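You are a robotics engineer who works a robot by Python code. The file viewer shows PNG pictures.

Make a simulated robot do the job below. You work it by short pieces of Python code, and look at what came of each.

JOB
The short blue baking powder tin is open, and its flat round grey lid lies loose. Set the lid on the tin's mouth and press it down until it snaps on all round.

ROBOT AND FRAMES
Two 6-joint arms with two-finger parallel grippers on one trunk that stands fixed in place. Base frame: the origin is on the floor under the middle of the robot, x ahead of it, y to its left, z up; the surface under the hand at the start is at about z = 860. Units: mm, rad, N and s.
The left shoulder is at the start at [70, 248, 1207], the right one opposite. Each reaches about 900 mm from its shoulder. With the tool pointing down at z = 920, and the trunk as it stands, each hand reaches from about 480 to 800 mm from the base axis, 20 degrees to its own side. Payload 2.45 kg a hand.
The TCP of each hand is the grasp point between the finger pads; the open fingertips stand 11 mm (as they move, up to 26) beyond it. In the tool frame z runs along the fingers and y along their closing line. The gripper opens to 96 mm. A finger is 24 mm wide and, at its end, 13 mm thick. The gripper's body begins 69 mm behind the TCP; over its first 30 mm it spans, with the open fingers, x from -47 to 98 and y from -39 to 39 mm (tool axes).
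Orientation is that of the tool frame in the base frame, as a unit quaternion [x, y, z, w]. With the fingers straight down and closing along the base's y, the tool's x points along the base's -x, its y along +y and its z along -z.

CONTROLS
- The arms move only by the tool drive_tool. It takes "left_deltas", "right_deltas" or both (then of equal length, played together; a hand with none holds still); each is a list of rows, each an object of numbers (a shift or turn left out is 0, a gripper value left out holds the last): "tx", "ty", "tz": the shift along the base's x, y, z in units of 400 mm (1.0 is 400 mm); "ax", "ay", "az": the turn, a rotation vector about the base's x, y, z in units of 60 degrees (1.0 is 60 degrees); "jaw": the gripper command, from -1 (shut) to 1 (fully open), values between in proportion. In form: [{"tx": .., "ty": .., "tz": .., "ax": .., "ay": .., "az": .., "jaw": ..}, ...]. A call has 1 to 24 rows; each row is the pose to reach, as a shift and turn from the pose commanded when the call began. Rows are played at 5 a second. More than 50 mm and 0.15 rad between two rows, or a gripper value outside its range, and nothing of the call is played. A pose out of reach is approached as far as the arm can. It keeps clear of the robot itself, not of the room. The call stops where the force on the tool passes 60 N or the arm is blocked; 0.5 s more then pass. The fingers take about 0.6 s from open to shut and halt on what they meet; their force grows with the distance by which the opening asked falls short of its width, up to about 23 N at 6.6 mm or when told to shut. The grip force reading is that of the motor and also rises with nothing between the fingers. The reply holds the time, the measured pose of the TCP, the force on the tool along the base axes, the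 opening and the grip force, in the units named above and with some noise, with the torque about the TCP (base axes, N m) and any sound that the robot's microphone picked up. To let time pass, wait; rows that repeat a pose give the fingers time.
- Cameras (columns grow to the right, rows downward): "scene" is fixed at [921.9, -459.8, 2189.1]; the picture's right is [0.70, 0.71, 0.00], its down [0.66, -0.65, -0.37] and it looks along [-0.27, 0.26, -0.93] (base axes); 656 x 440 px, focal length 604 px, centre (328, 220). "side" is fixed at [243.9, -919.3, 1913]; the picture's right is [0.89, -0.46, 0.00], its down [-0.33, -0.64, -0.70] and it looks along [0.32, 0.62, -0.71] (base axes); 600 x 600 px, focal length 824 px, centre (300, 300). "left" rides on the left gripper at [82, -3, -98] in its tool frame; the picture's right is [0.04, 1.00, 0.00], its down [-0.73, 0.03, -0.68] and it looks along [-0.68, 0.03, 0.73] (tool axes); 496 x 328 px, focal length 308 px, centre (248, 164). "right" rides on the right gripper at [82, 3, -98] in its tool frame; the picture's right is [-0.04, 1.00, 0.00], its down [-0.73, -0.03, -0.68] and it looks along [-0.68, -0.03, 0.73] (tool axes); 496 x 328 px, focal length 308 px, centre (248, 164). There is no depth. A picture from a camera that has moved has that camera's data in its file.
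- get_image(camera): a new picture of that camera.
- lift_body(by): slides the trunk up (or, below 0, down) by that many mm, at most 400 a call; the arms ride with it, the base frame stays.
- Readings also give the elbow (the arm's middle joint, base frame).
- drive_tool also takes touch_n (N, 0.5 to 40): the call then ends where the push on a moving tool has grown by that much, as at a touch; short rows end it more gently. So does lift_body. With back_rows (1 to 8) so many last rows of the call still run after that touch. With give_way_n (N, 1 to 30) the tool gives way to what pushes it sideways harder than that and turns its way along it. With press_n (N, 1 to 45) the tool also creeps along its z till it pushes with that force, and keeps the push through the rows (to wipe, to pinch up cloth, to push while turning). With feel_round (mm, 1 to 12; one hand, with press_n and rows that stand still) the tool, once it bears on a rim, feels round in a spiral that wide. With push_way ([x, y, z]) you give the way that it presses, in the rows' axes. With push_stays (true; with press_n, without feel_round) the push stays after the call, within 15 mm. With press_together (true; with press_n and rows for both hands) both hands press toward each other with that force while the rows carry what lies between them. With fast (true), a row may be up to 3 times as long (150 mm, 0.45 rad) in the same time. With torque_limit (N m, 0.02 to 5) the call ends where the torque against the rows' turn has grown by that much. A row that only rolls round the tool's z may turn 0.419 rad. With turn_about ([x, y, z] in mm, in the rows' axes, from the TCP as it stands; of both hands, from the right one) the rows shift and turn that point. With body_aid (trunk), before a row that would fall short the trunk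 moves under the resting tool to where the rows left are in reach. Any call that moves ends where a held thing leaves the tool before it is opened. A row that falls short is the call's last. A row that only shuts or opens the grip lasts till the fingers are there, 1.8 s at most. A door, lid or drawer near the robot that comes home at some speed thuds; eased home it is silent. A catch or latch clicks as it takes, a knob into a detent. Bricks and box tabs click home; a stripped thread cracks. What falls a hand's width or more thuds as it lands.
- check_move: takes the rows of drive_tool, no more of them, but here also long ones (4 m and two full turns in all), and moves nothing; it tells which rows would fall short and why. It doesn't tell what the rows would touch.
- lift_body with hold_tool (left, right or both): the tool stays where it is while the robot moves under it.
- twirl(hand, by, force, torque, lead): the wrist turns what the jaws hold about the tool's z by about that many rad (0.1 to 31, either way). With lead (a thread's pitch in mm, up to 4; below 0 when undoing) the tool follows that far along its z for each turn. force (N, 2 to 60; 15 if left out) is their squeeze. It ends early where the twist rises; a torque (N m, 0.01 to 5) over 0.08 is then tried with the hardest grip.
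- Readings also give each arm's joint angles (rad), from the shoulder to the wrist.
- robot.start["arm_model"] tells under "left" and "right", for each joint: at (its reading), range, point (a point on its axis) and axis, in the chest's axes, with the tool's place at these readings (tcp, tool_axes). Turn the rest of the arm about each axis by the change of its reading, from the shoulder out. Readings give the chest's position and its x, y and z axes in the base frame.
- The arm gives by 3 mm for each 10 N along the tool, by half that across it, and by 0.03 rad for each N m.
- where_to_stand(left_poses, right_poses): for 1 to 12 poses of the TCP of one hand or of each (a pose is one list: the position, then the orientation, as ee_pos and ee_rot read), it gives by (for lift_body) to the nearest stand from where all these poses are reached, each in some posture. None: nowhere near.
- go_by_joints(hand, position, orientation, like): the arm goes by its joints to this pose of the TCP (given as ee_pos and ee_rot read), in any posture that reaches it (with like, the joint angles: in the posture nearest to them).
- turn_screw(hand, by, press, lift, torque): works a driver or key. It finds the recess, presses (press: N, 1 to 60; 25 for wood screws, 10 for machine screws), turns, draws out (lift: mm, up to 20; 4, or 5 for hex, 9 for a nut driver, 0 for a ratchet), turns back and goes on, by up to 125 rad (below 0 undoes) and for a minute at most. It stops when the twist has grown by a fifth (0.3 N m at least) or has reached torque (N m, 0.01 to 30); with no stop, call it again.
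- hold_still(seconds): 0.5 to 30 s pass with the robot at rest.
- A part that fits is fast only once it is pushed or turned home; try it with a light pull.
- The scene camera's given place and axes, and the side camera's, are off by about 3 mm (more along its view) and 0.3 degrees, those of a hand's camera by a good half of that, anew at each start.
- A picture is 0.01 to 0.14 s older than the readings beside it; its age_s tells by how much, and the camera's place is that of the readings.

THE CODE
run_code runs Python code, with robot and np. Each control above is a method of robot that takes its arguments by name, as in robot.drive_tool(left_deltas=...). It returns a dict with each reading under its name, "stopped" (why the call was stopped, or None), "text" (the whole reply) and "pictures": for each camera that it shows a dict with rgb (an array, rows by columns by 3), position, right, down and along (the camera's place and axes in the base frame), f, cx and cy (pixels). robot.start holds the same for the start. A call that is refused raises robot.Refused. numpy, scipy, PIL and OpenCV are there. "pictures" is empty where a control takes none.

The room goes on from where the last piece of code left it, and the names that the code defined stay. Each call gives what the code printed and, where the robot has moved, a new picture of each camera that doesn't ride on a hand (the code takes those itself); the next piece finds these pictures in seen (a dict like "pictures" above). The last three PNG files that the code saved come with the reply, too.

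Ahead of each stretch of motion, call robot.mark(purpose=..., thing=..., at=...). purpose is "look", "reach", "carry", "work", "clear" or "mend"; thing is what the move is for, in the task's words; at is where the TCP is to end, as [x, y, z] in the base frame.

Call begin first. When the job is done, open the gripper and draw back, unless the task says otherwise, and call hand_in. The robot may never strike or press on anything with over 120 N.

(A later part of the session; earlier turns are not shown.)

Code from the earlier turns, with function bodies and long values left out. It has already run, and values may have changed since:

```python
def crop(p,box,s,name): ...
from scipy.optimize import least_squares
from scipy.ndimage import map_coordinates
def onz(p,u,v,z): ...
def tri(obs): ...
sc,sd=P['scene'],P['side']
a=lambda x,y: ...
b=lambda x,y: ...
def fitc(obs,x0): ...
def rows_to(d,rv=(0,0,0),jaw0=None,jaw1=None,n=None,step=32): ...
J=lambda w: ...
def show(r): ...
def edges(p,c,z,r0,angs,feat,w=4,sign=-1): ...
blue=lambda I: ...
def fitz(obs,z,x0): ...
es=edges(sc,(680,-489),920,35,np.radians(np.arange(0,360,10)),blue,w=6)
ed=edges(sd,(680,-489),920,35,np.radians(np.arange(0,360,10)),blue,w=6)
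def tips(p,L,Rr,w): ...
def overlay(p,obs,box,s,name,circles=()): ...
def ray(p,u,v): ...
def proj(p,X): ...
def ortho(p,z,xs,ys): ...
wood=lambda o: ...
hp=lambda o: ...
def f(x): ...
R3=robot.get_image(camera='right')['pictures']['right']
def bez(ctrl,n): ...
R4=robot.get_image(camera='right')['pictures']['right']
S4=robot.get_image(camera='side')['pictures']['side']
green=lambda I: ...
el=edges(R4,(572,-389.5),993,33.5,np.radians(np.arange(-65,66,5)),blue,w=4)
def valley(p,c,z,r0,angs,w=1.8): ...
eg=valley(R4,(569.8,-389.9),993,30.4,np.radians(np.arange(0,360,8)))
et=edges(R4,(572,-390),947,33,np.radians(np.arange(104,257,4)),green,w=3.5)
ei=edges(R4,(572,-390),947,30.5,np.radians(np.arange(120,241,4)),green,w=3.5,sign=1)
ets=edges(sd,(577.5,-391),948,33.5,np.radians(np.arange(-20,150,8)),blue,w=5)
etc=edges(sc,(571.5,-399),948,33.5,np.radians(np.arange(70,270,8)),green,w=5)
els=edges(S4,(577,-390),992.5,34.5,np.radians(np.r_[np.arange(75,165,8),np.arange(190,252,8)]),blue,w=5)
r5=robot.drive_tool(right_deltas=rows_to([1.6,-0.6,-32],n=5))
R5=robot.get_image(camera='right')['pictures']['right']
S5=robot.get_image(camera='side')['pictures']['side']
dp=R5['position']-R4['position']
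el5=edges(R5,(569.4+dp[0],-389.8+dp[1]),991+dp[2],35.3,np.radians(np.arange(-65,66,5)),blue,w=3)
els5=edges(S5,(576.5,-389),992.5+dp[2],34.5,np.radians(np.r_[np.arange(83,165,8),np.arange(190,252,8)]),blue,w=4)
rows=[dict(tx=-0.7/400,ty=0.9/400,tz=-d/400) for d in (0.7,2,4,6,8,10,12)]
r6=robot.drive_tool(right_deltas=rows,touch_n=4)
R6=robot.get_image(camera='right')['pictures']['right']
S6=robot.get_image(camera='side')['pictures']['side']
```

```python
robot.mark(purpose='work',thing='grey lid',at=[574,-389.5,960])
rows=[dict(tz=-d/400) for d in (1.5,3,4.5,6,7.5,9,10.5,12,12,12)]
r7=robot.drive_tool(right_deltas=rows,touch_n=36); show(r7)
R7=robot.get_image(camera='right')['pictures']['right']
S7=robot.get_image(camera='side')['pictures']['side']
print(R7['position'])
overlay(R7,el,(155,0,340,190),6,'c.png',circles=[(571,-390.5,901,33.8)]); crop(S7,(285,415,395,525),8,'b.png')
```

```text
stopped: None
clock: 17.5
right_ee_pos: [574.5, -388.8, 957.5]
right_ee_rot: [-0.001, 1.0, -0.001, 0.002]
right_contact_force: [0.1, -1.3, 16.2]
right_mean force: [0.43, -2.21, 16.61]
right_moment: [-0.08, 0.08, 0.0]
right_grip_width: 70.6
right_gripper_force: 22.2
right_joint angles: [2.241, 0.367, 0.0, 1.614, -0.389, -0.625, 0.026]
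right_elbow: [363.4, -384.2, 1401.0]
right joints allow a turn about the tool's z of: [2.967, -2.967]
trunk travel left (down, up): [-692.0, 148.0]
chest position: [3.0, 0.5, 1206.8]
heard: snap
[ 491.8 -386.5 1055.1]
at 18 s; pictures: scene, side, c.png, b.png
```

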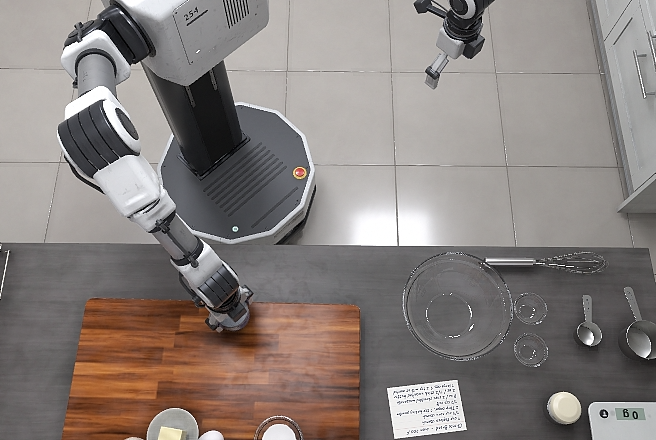

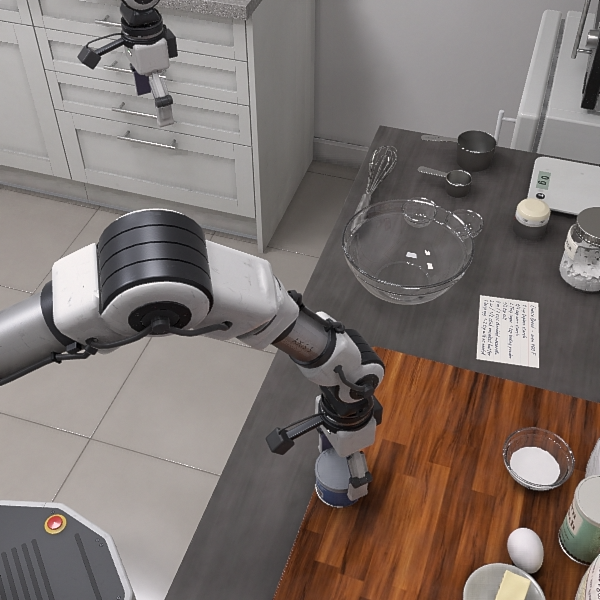

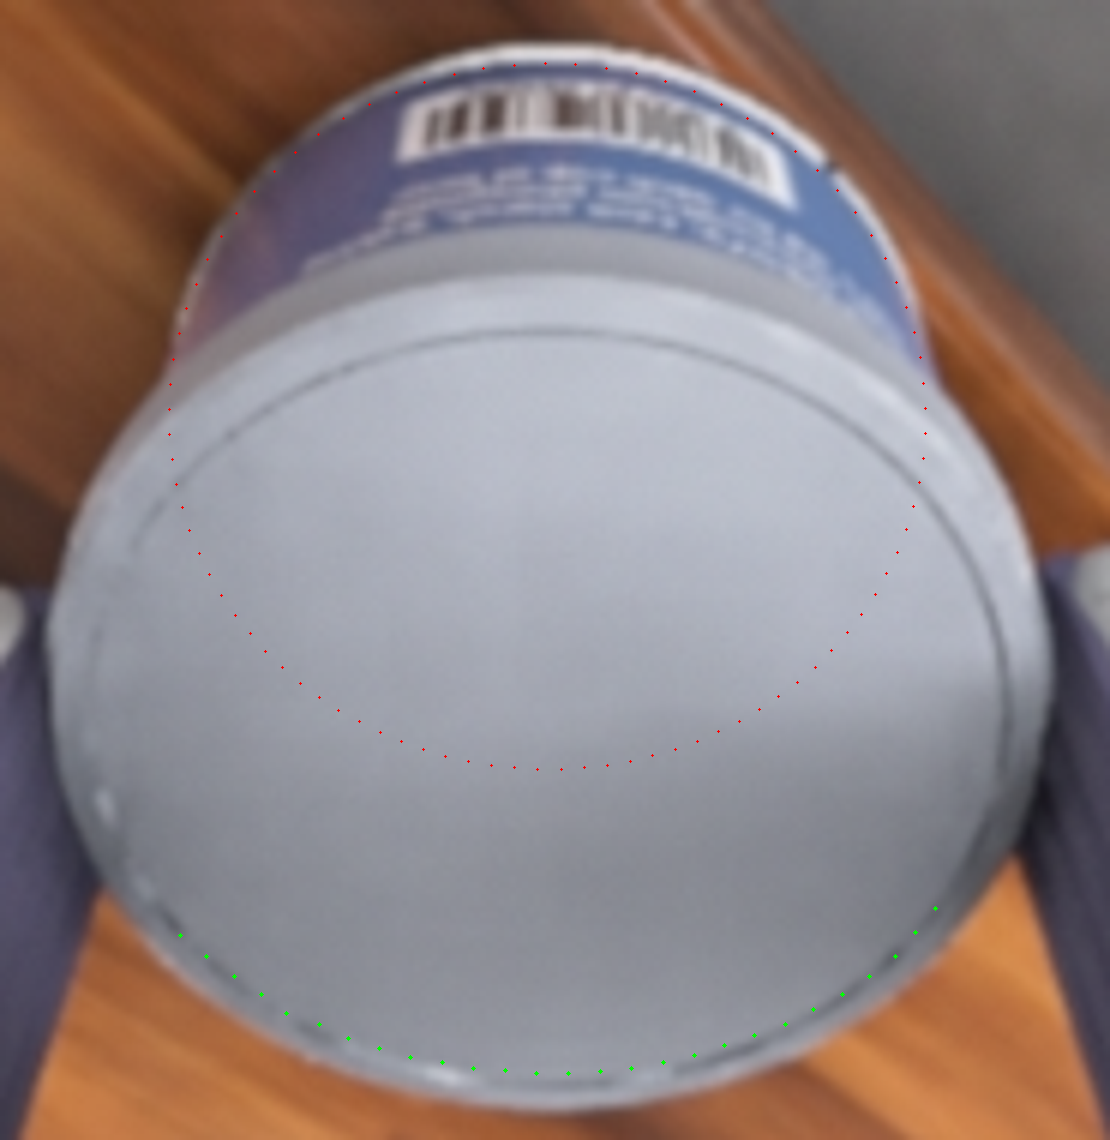

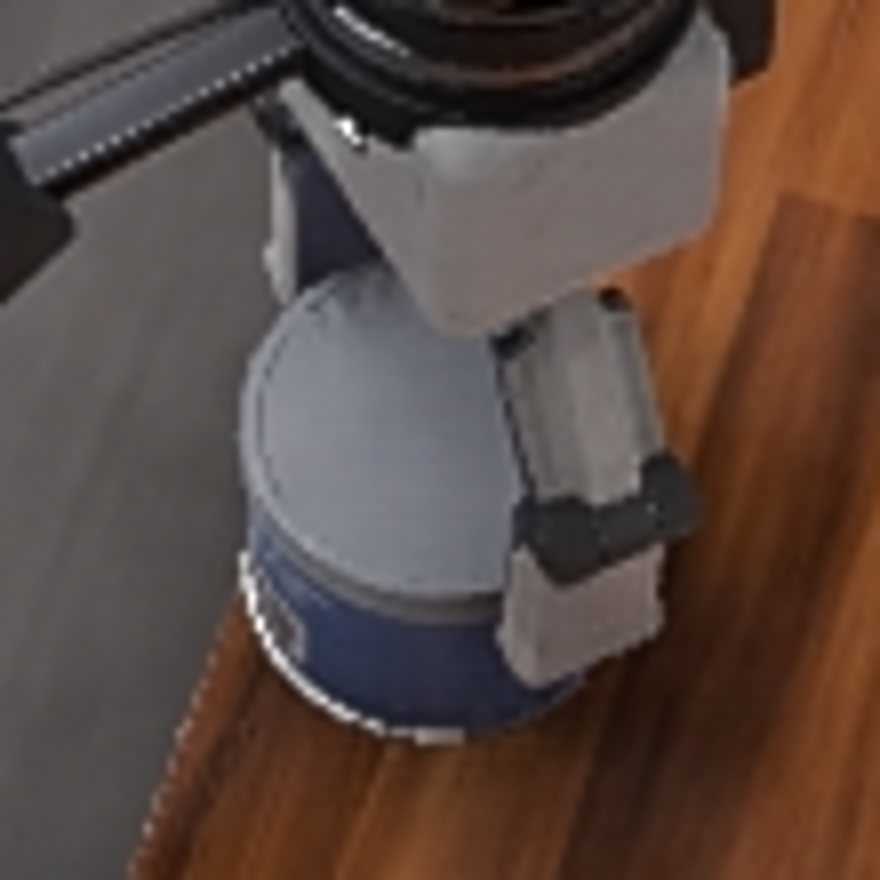

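```python
robot.mark(purpose='work',thing='grey lid',at=[574,-389,963])
r8=robot.drive_tool(right_deltas=rows_to([0,0,11.5],n=4)); show(r8)
R8=robot.get_image(camera='right')['pictures']['right']
S8=robot.get_image(camera='side')['pictures']['side']
print(R8['position'])
overlay(R8,el,(155,0,340,190),6,'c.png',circles=[(571,-390.5,901,33.8)]); crop(S8,(285,415,395,525),8,'b.png')
```

```text
stopped: None
clock: 18.7
right_ee_pos: [574.8, -388.5, 963.2]
right_ee_rot: [-0.002, 1.0, 0.001, 0.0]
right_contact_force: [0.4, -0.1, -1.2]
right_moment: [-0.04, 0.02, -0.04]
right_grip_width: 70.6
right_gripper_force: 21.2
right_joint angles: [2.257, 0.368, 0.0, 1.621, -0.391, -0.635, 0.028]
right_elbow: [361.7, -381.1, 1404.8]
right joints allow a turn about the tool's z of: [2.967, -2.967]
trunk travel left (down, up): [-692.0, 148.0]
chest position: [3.9, -1.6, 1206.4]
[ 492.3 -385.8 1060.8]
at 19 s; pictures: scene, side, c.png, b.png
```

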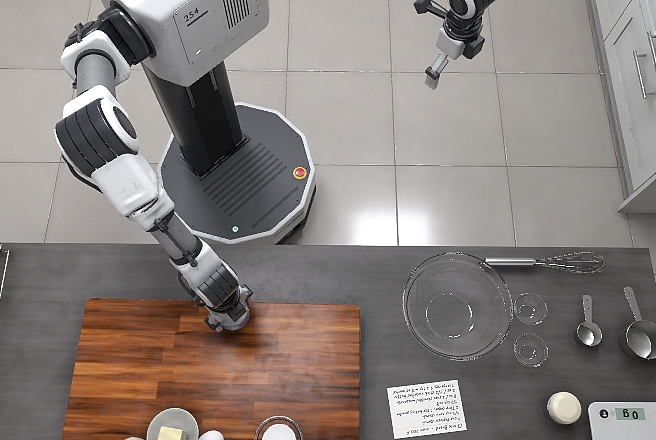

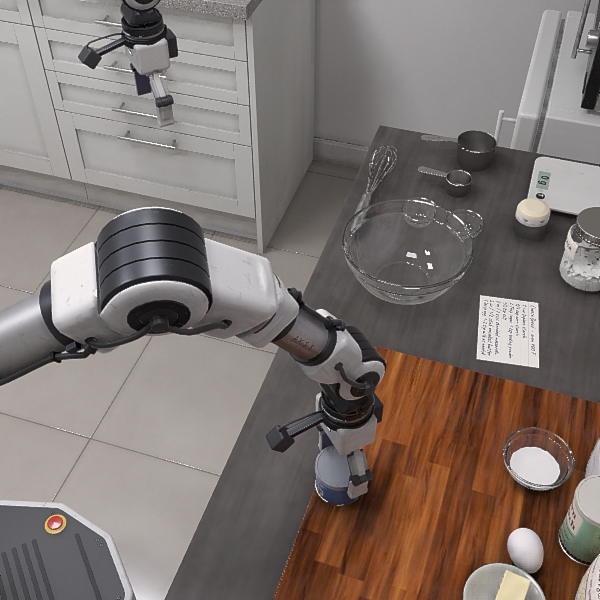

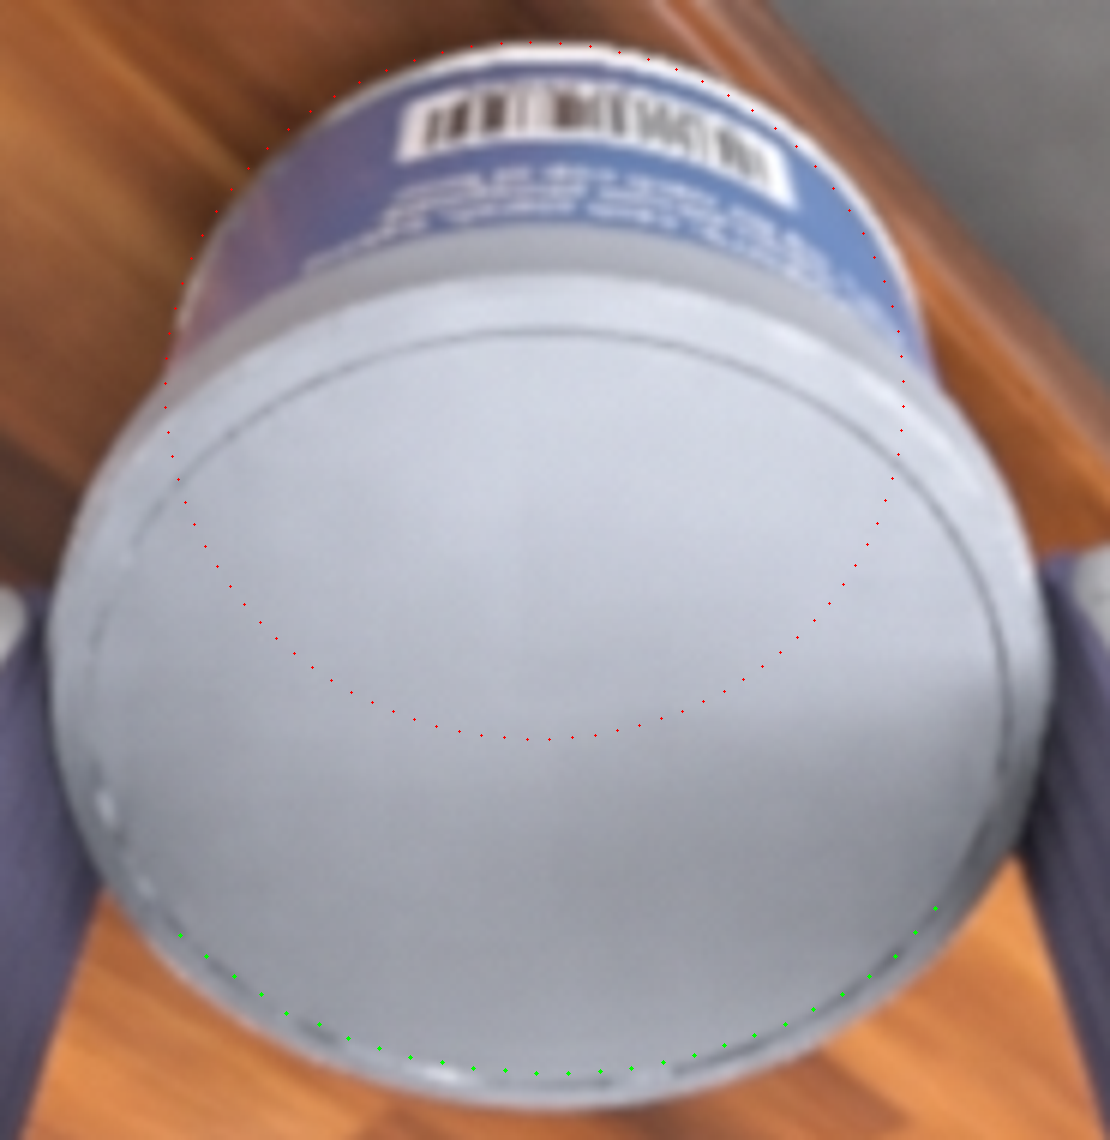

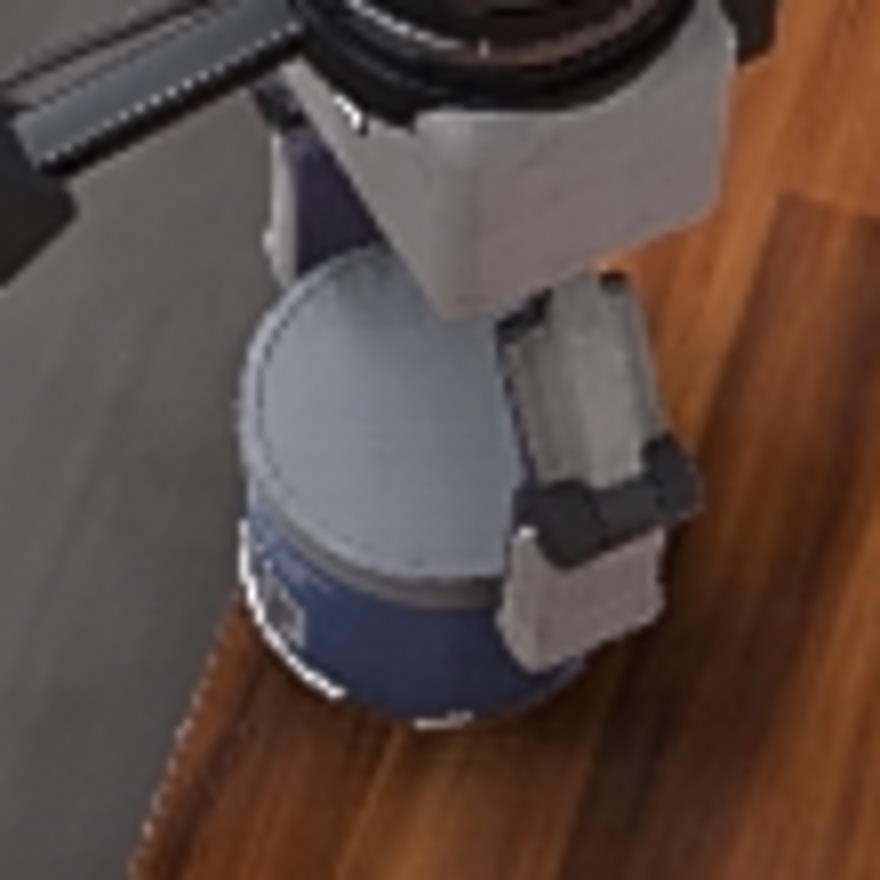

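```python
robot.mark(purpose='carry',thing='baking powder tin with its lid',at=[574,-389,957])
r9=robot.drive_tool(right_deltas=rows_to([0,0,-6.3],n=3)); show(r9)
if r9['stopped'] is None:
    robot.mark(purpose='clear',thing='grey lid',at=[574,-389,1057])
    rows=[dict(jaw=J(80)),dict(jaw=J(92))]+[dict(r,jaw=1.0) for r in rows_to([0,0,100],n=7)]
    r10=robot.drive_tool(right_deltas=rows); show(r10)
R9=robot.get_image(camera='right')['pictures']['right']
S9=robot.get_image(camera='side')['pictures']['side']
crop(R9,(0,0,496,328),2,'c.png'); crop(S9,(285,415,395,525),8,'b.png')
```

```text
stopped: None
clock: 19.5
right_ee_pos: [574.5, -388.2, 957.9]
right_ee_rot: [-0.001, 1.0, 0.0, 0.001]
right_contact_force: [-1.5, 1.0, 4.6]
right_moment: [-0.03, -0.01, 0.0]
right_grip_width: 70.6
right_gripper_force: 21.7
right_joint angles: [2.244, 0.368, 0.0, 1.62, -0.391, -0.623, 0.028]
right_elbow: [362.7, -381.7, 1400.7]
right joints allow a turn about the tool's z of: [2.967, -2.967]
trunk travel left (down, up): [-692.0, 148.0]
chest position: [3.6, -1.2, 1206.6]
stopped: None
clock: 22.6
right_ee_pos: [573.3, -388.9, 1056.6]
right_ee_rot: [-0.002, 1.0, 0.001, -0.001]
right_contact_force: [-0.4, -0.3, -0.7]
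right_moment: [0.01, 0.0, 0.01]
right_grip_width: 95.7
right_gripper_force: 0.0
right_joint angles: [2.443, 0.368, 0.0, 1.618, -0.384, -0.826, 0.019]
right_elbow: [319.5, -382.4, 1459.1]
right joints allow a turn about the tool's z of: [2.967, -2.967]
trunk travel left (down, up): [-692.0, 148.0]
chest position: [4.1, -1.7, 1206.4]
at 23 s; pictures: scene, side, c.png, b.png
```

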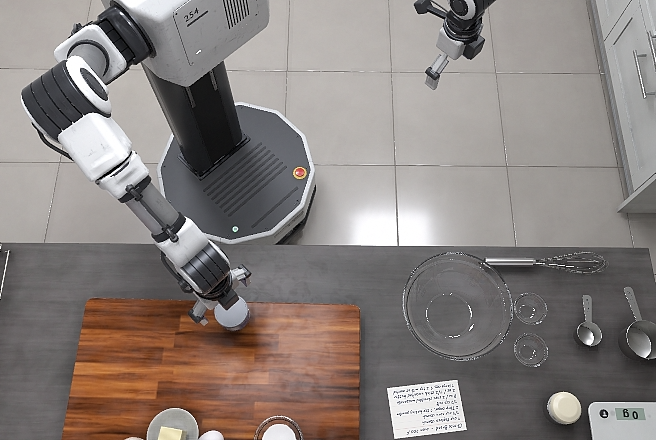

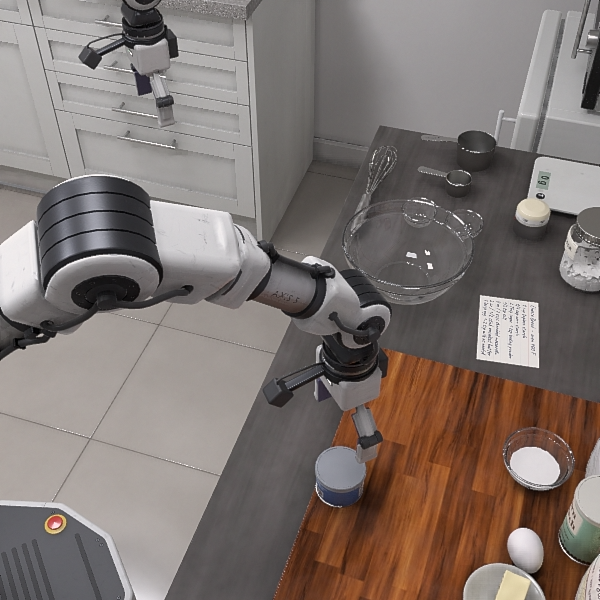

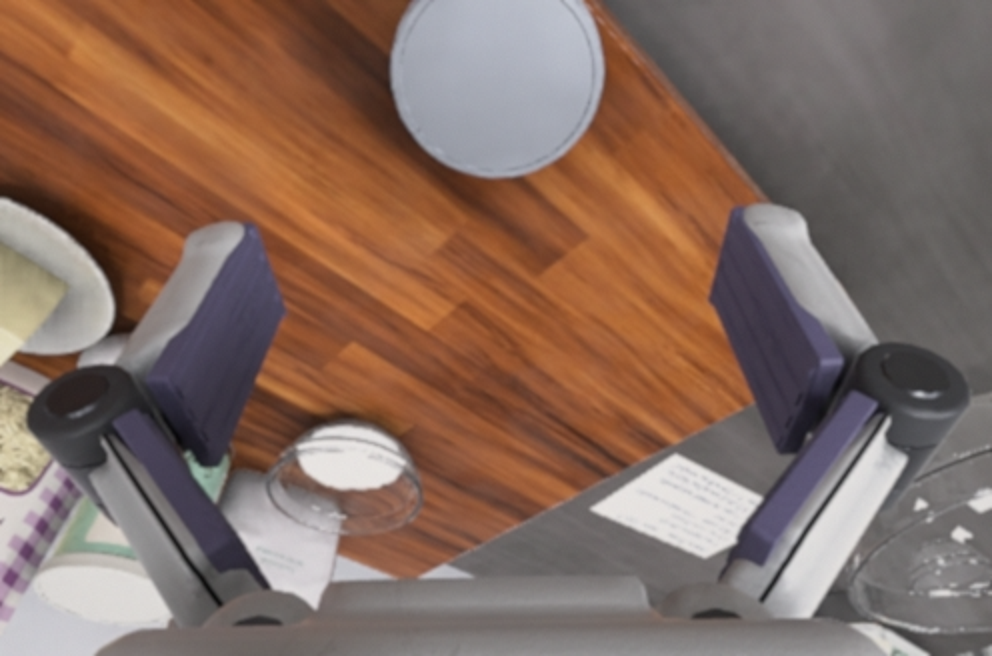

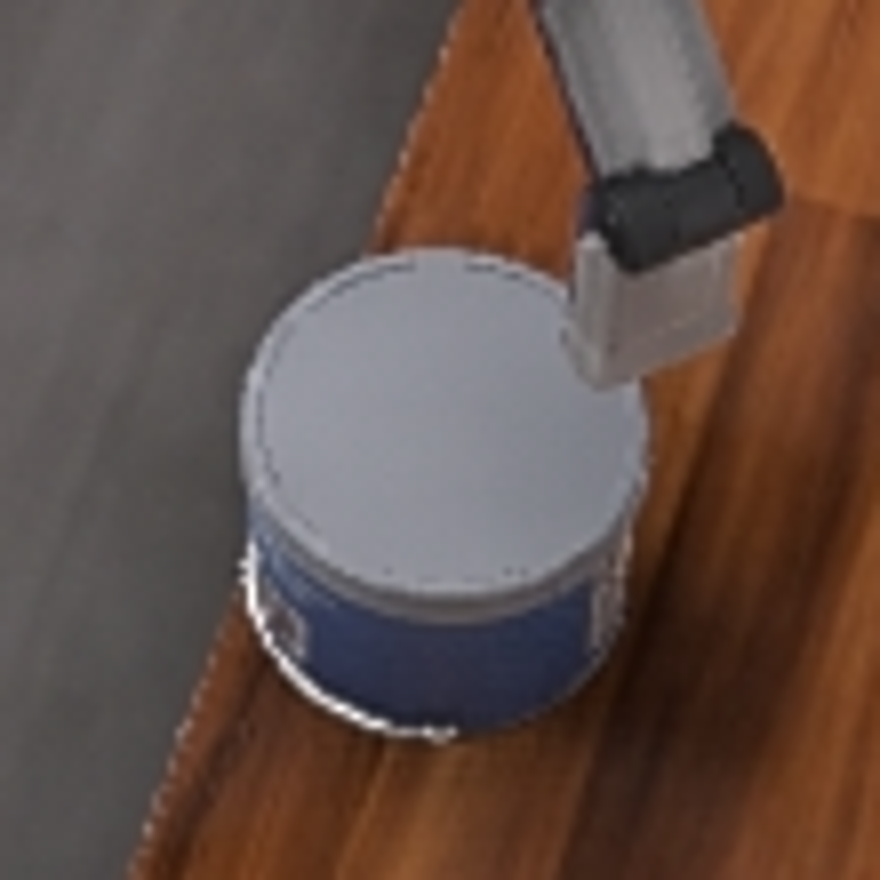

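```python
def fit3(obs,x0,r):
    def f(x):
        n=np.array([x[3],x[4],1.]);o=[]
        for p,u,v in obs:
            d=ray(p,u,v);X=p['position']+d*((x[:3]-p['position'])@n)/(d@n);o.append(np.linalg.norm(X-x[:3])-r)
        return o
    s=least_squares(f,list(x0)+[0,0],loss='cauchy',f_scale=.2);return np.round(s.x[:3],1),np.round(np.degrees(s.x[3:]),2),np.round(np.median(np.abs(s.fun)),2)
for nm,p,dz in (('on board',R3,110),('held',R5,110),('set on',R6,110),('snapped',R7,105.6)):
    c=p['position']+[77,-3.4,-dz]
    e=valley(p,c[:2],c[2],31.8,np.radians(np.arange(0,360,4)),w=1.3); print(nm,fit3(e,c,31.9))
e9=edges(S9,(576.8,-389.5),950,34.3,np.radians(np.r_[np.arange(30,330,6)]),blue,w=4)
print('side final',fitz(e9,950,[572,-389,35]),fit3(e9,[577,-389,950],34.5),'lid on board',fit3(ed,[684,-481,908],34.7))
```

```text
on board (array([ 676.6, -480.7,  907.5]), array([ 0.3, -0.1]), np.float64(0.07))
held (array([ 571.5, -391.4,  958. ]), array([ 0.04, -0.15]), np.float64(0.08))
set on (array([ 571.1, -390.5,  950.9]), array([ 0.18, -0.2 ]), np.float64(0.07))
snapped (array([ 569.5, -390.2,  949.4]), array([ 0.29, -0.04]), np.float64(0.06))
side final (array([ 577.22, -389.54,   34.68]), 0.76) (array([ 575.5, -392.2,  955.1]), array([-0.89,  0.73]), np.float64(0.15)) lid on board (array([ 684.8, -481. ,  906.9]), array([-0.35, -0.34]), np.float64(0.11))
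at 23 s; pictures: none, as the robot has not moved
```

Request:
hand_in()

```text
Handed in.
```

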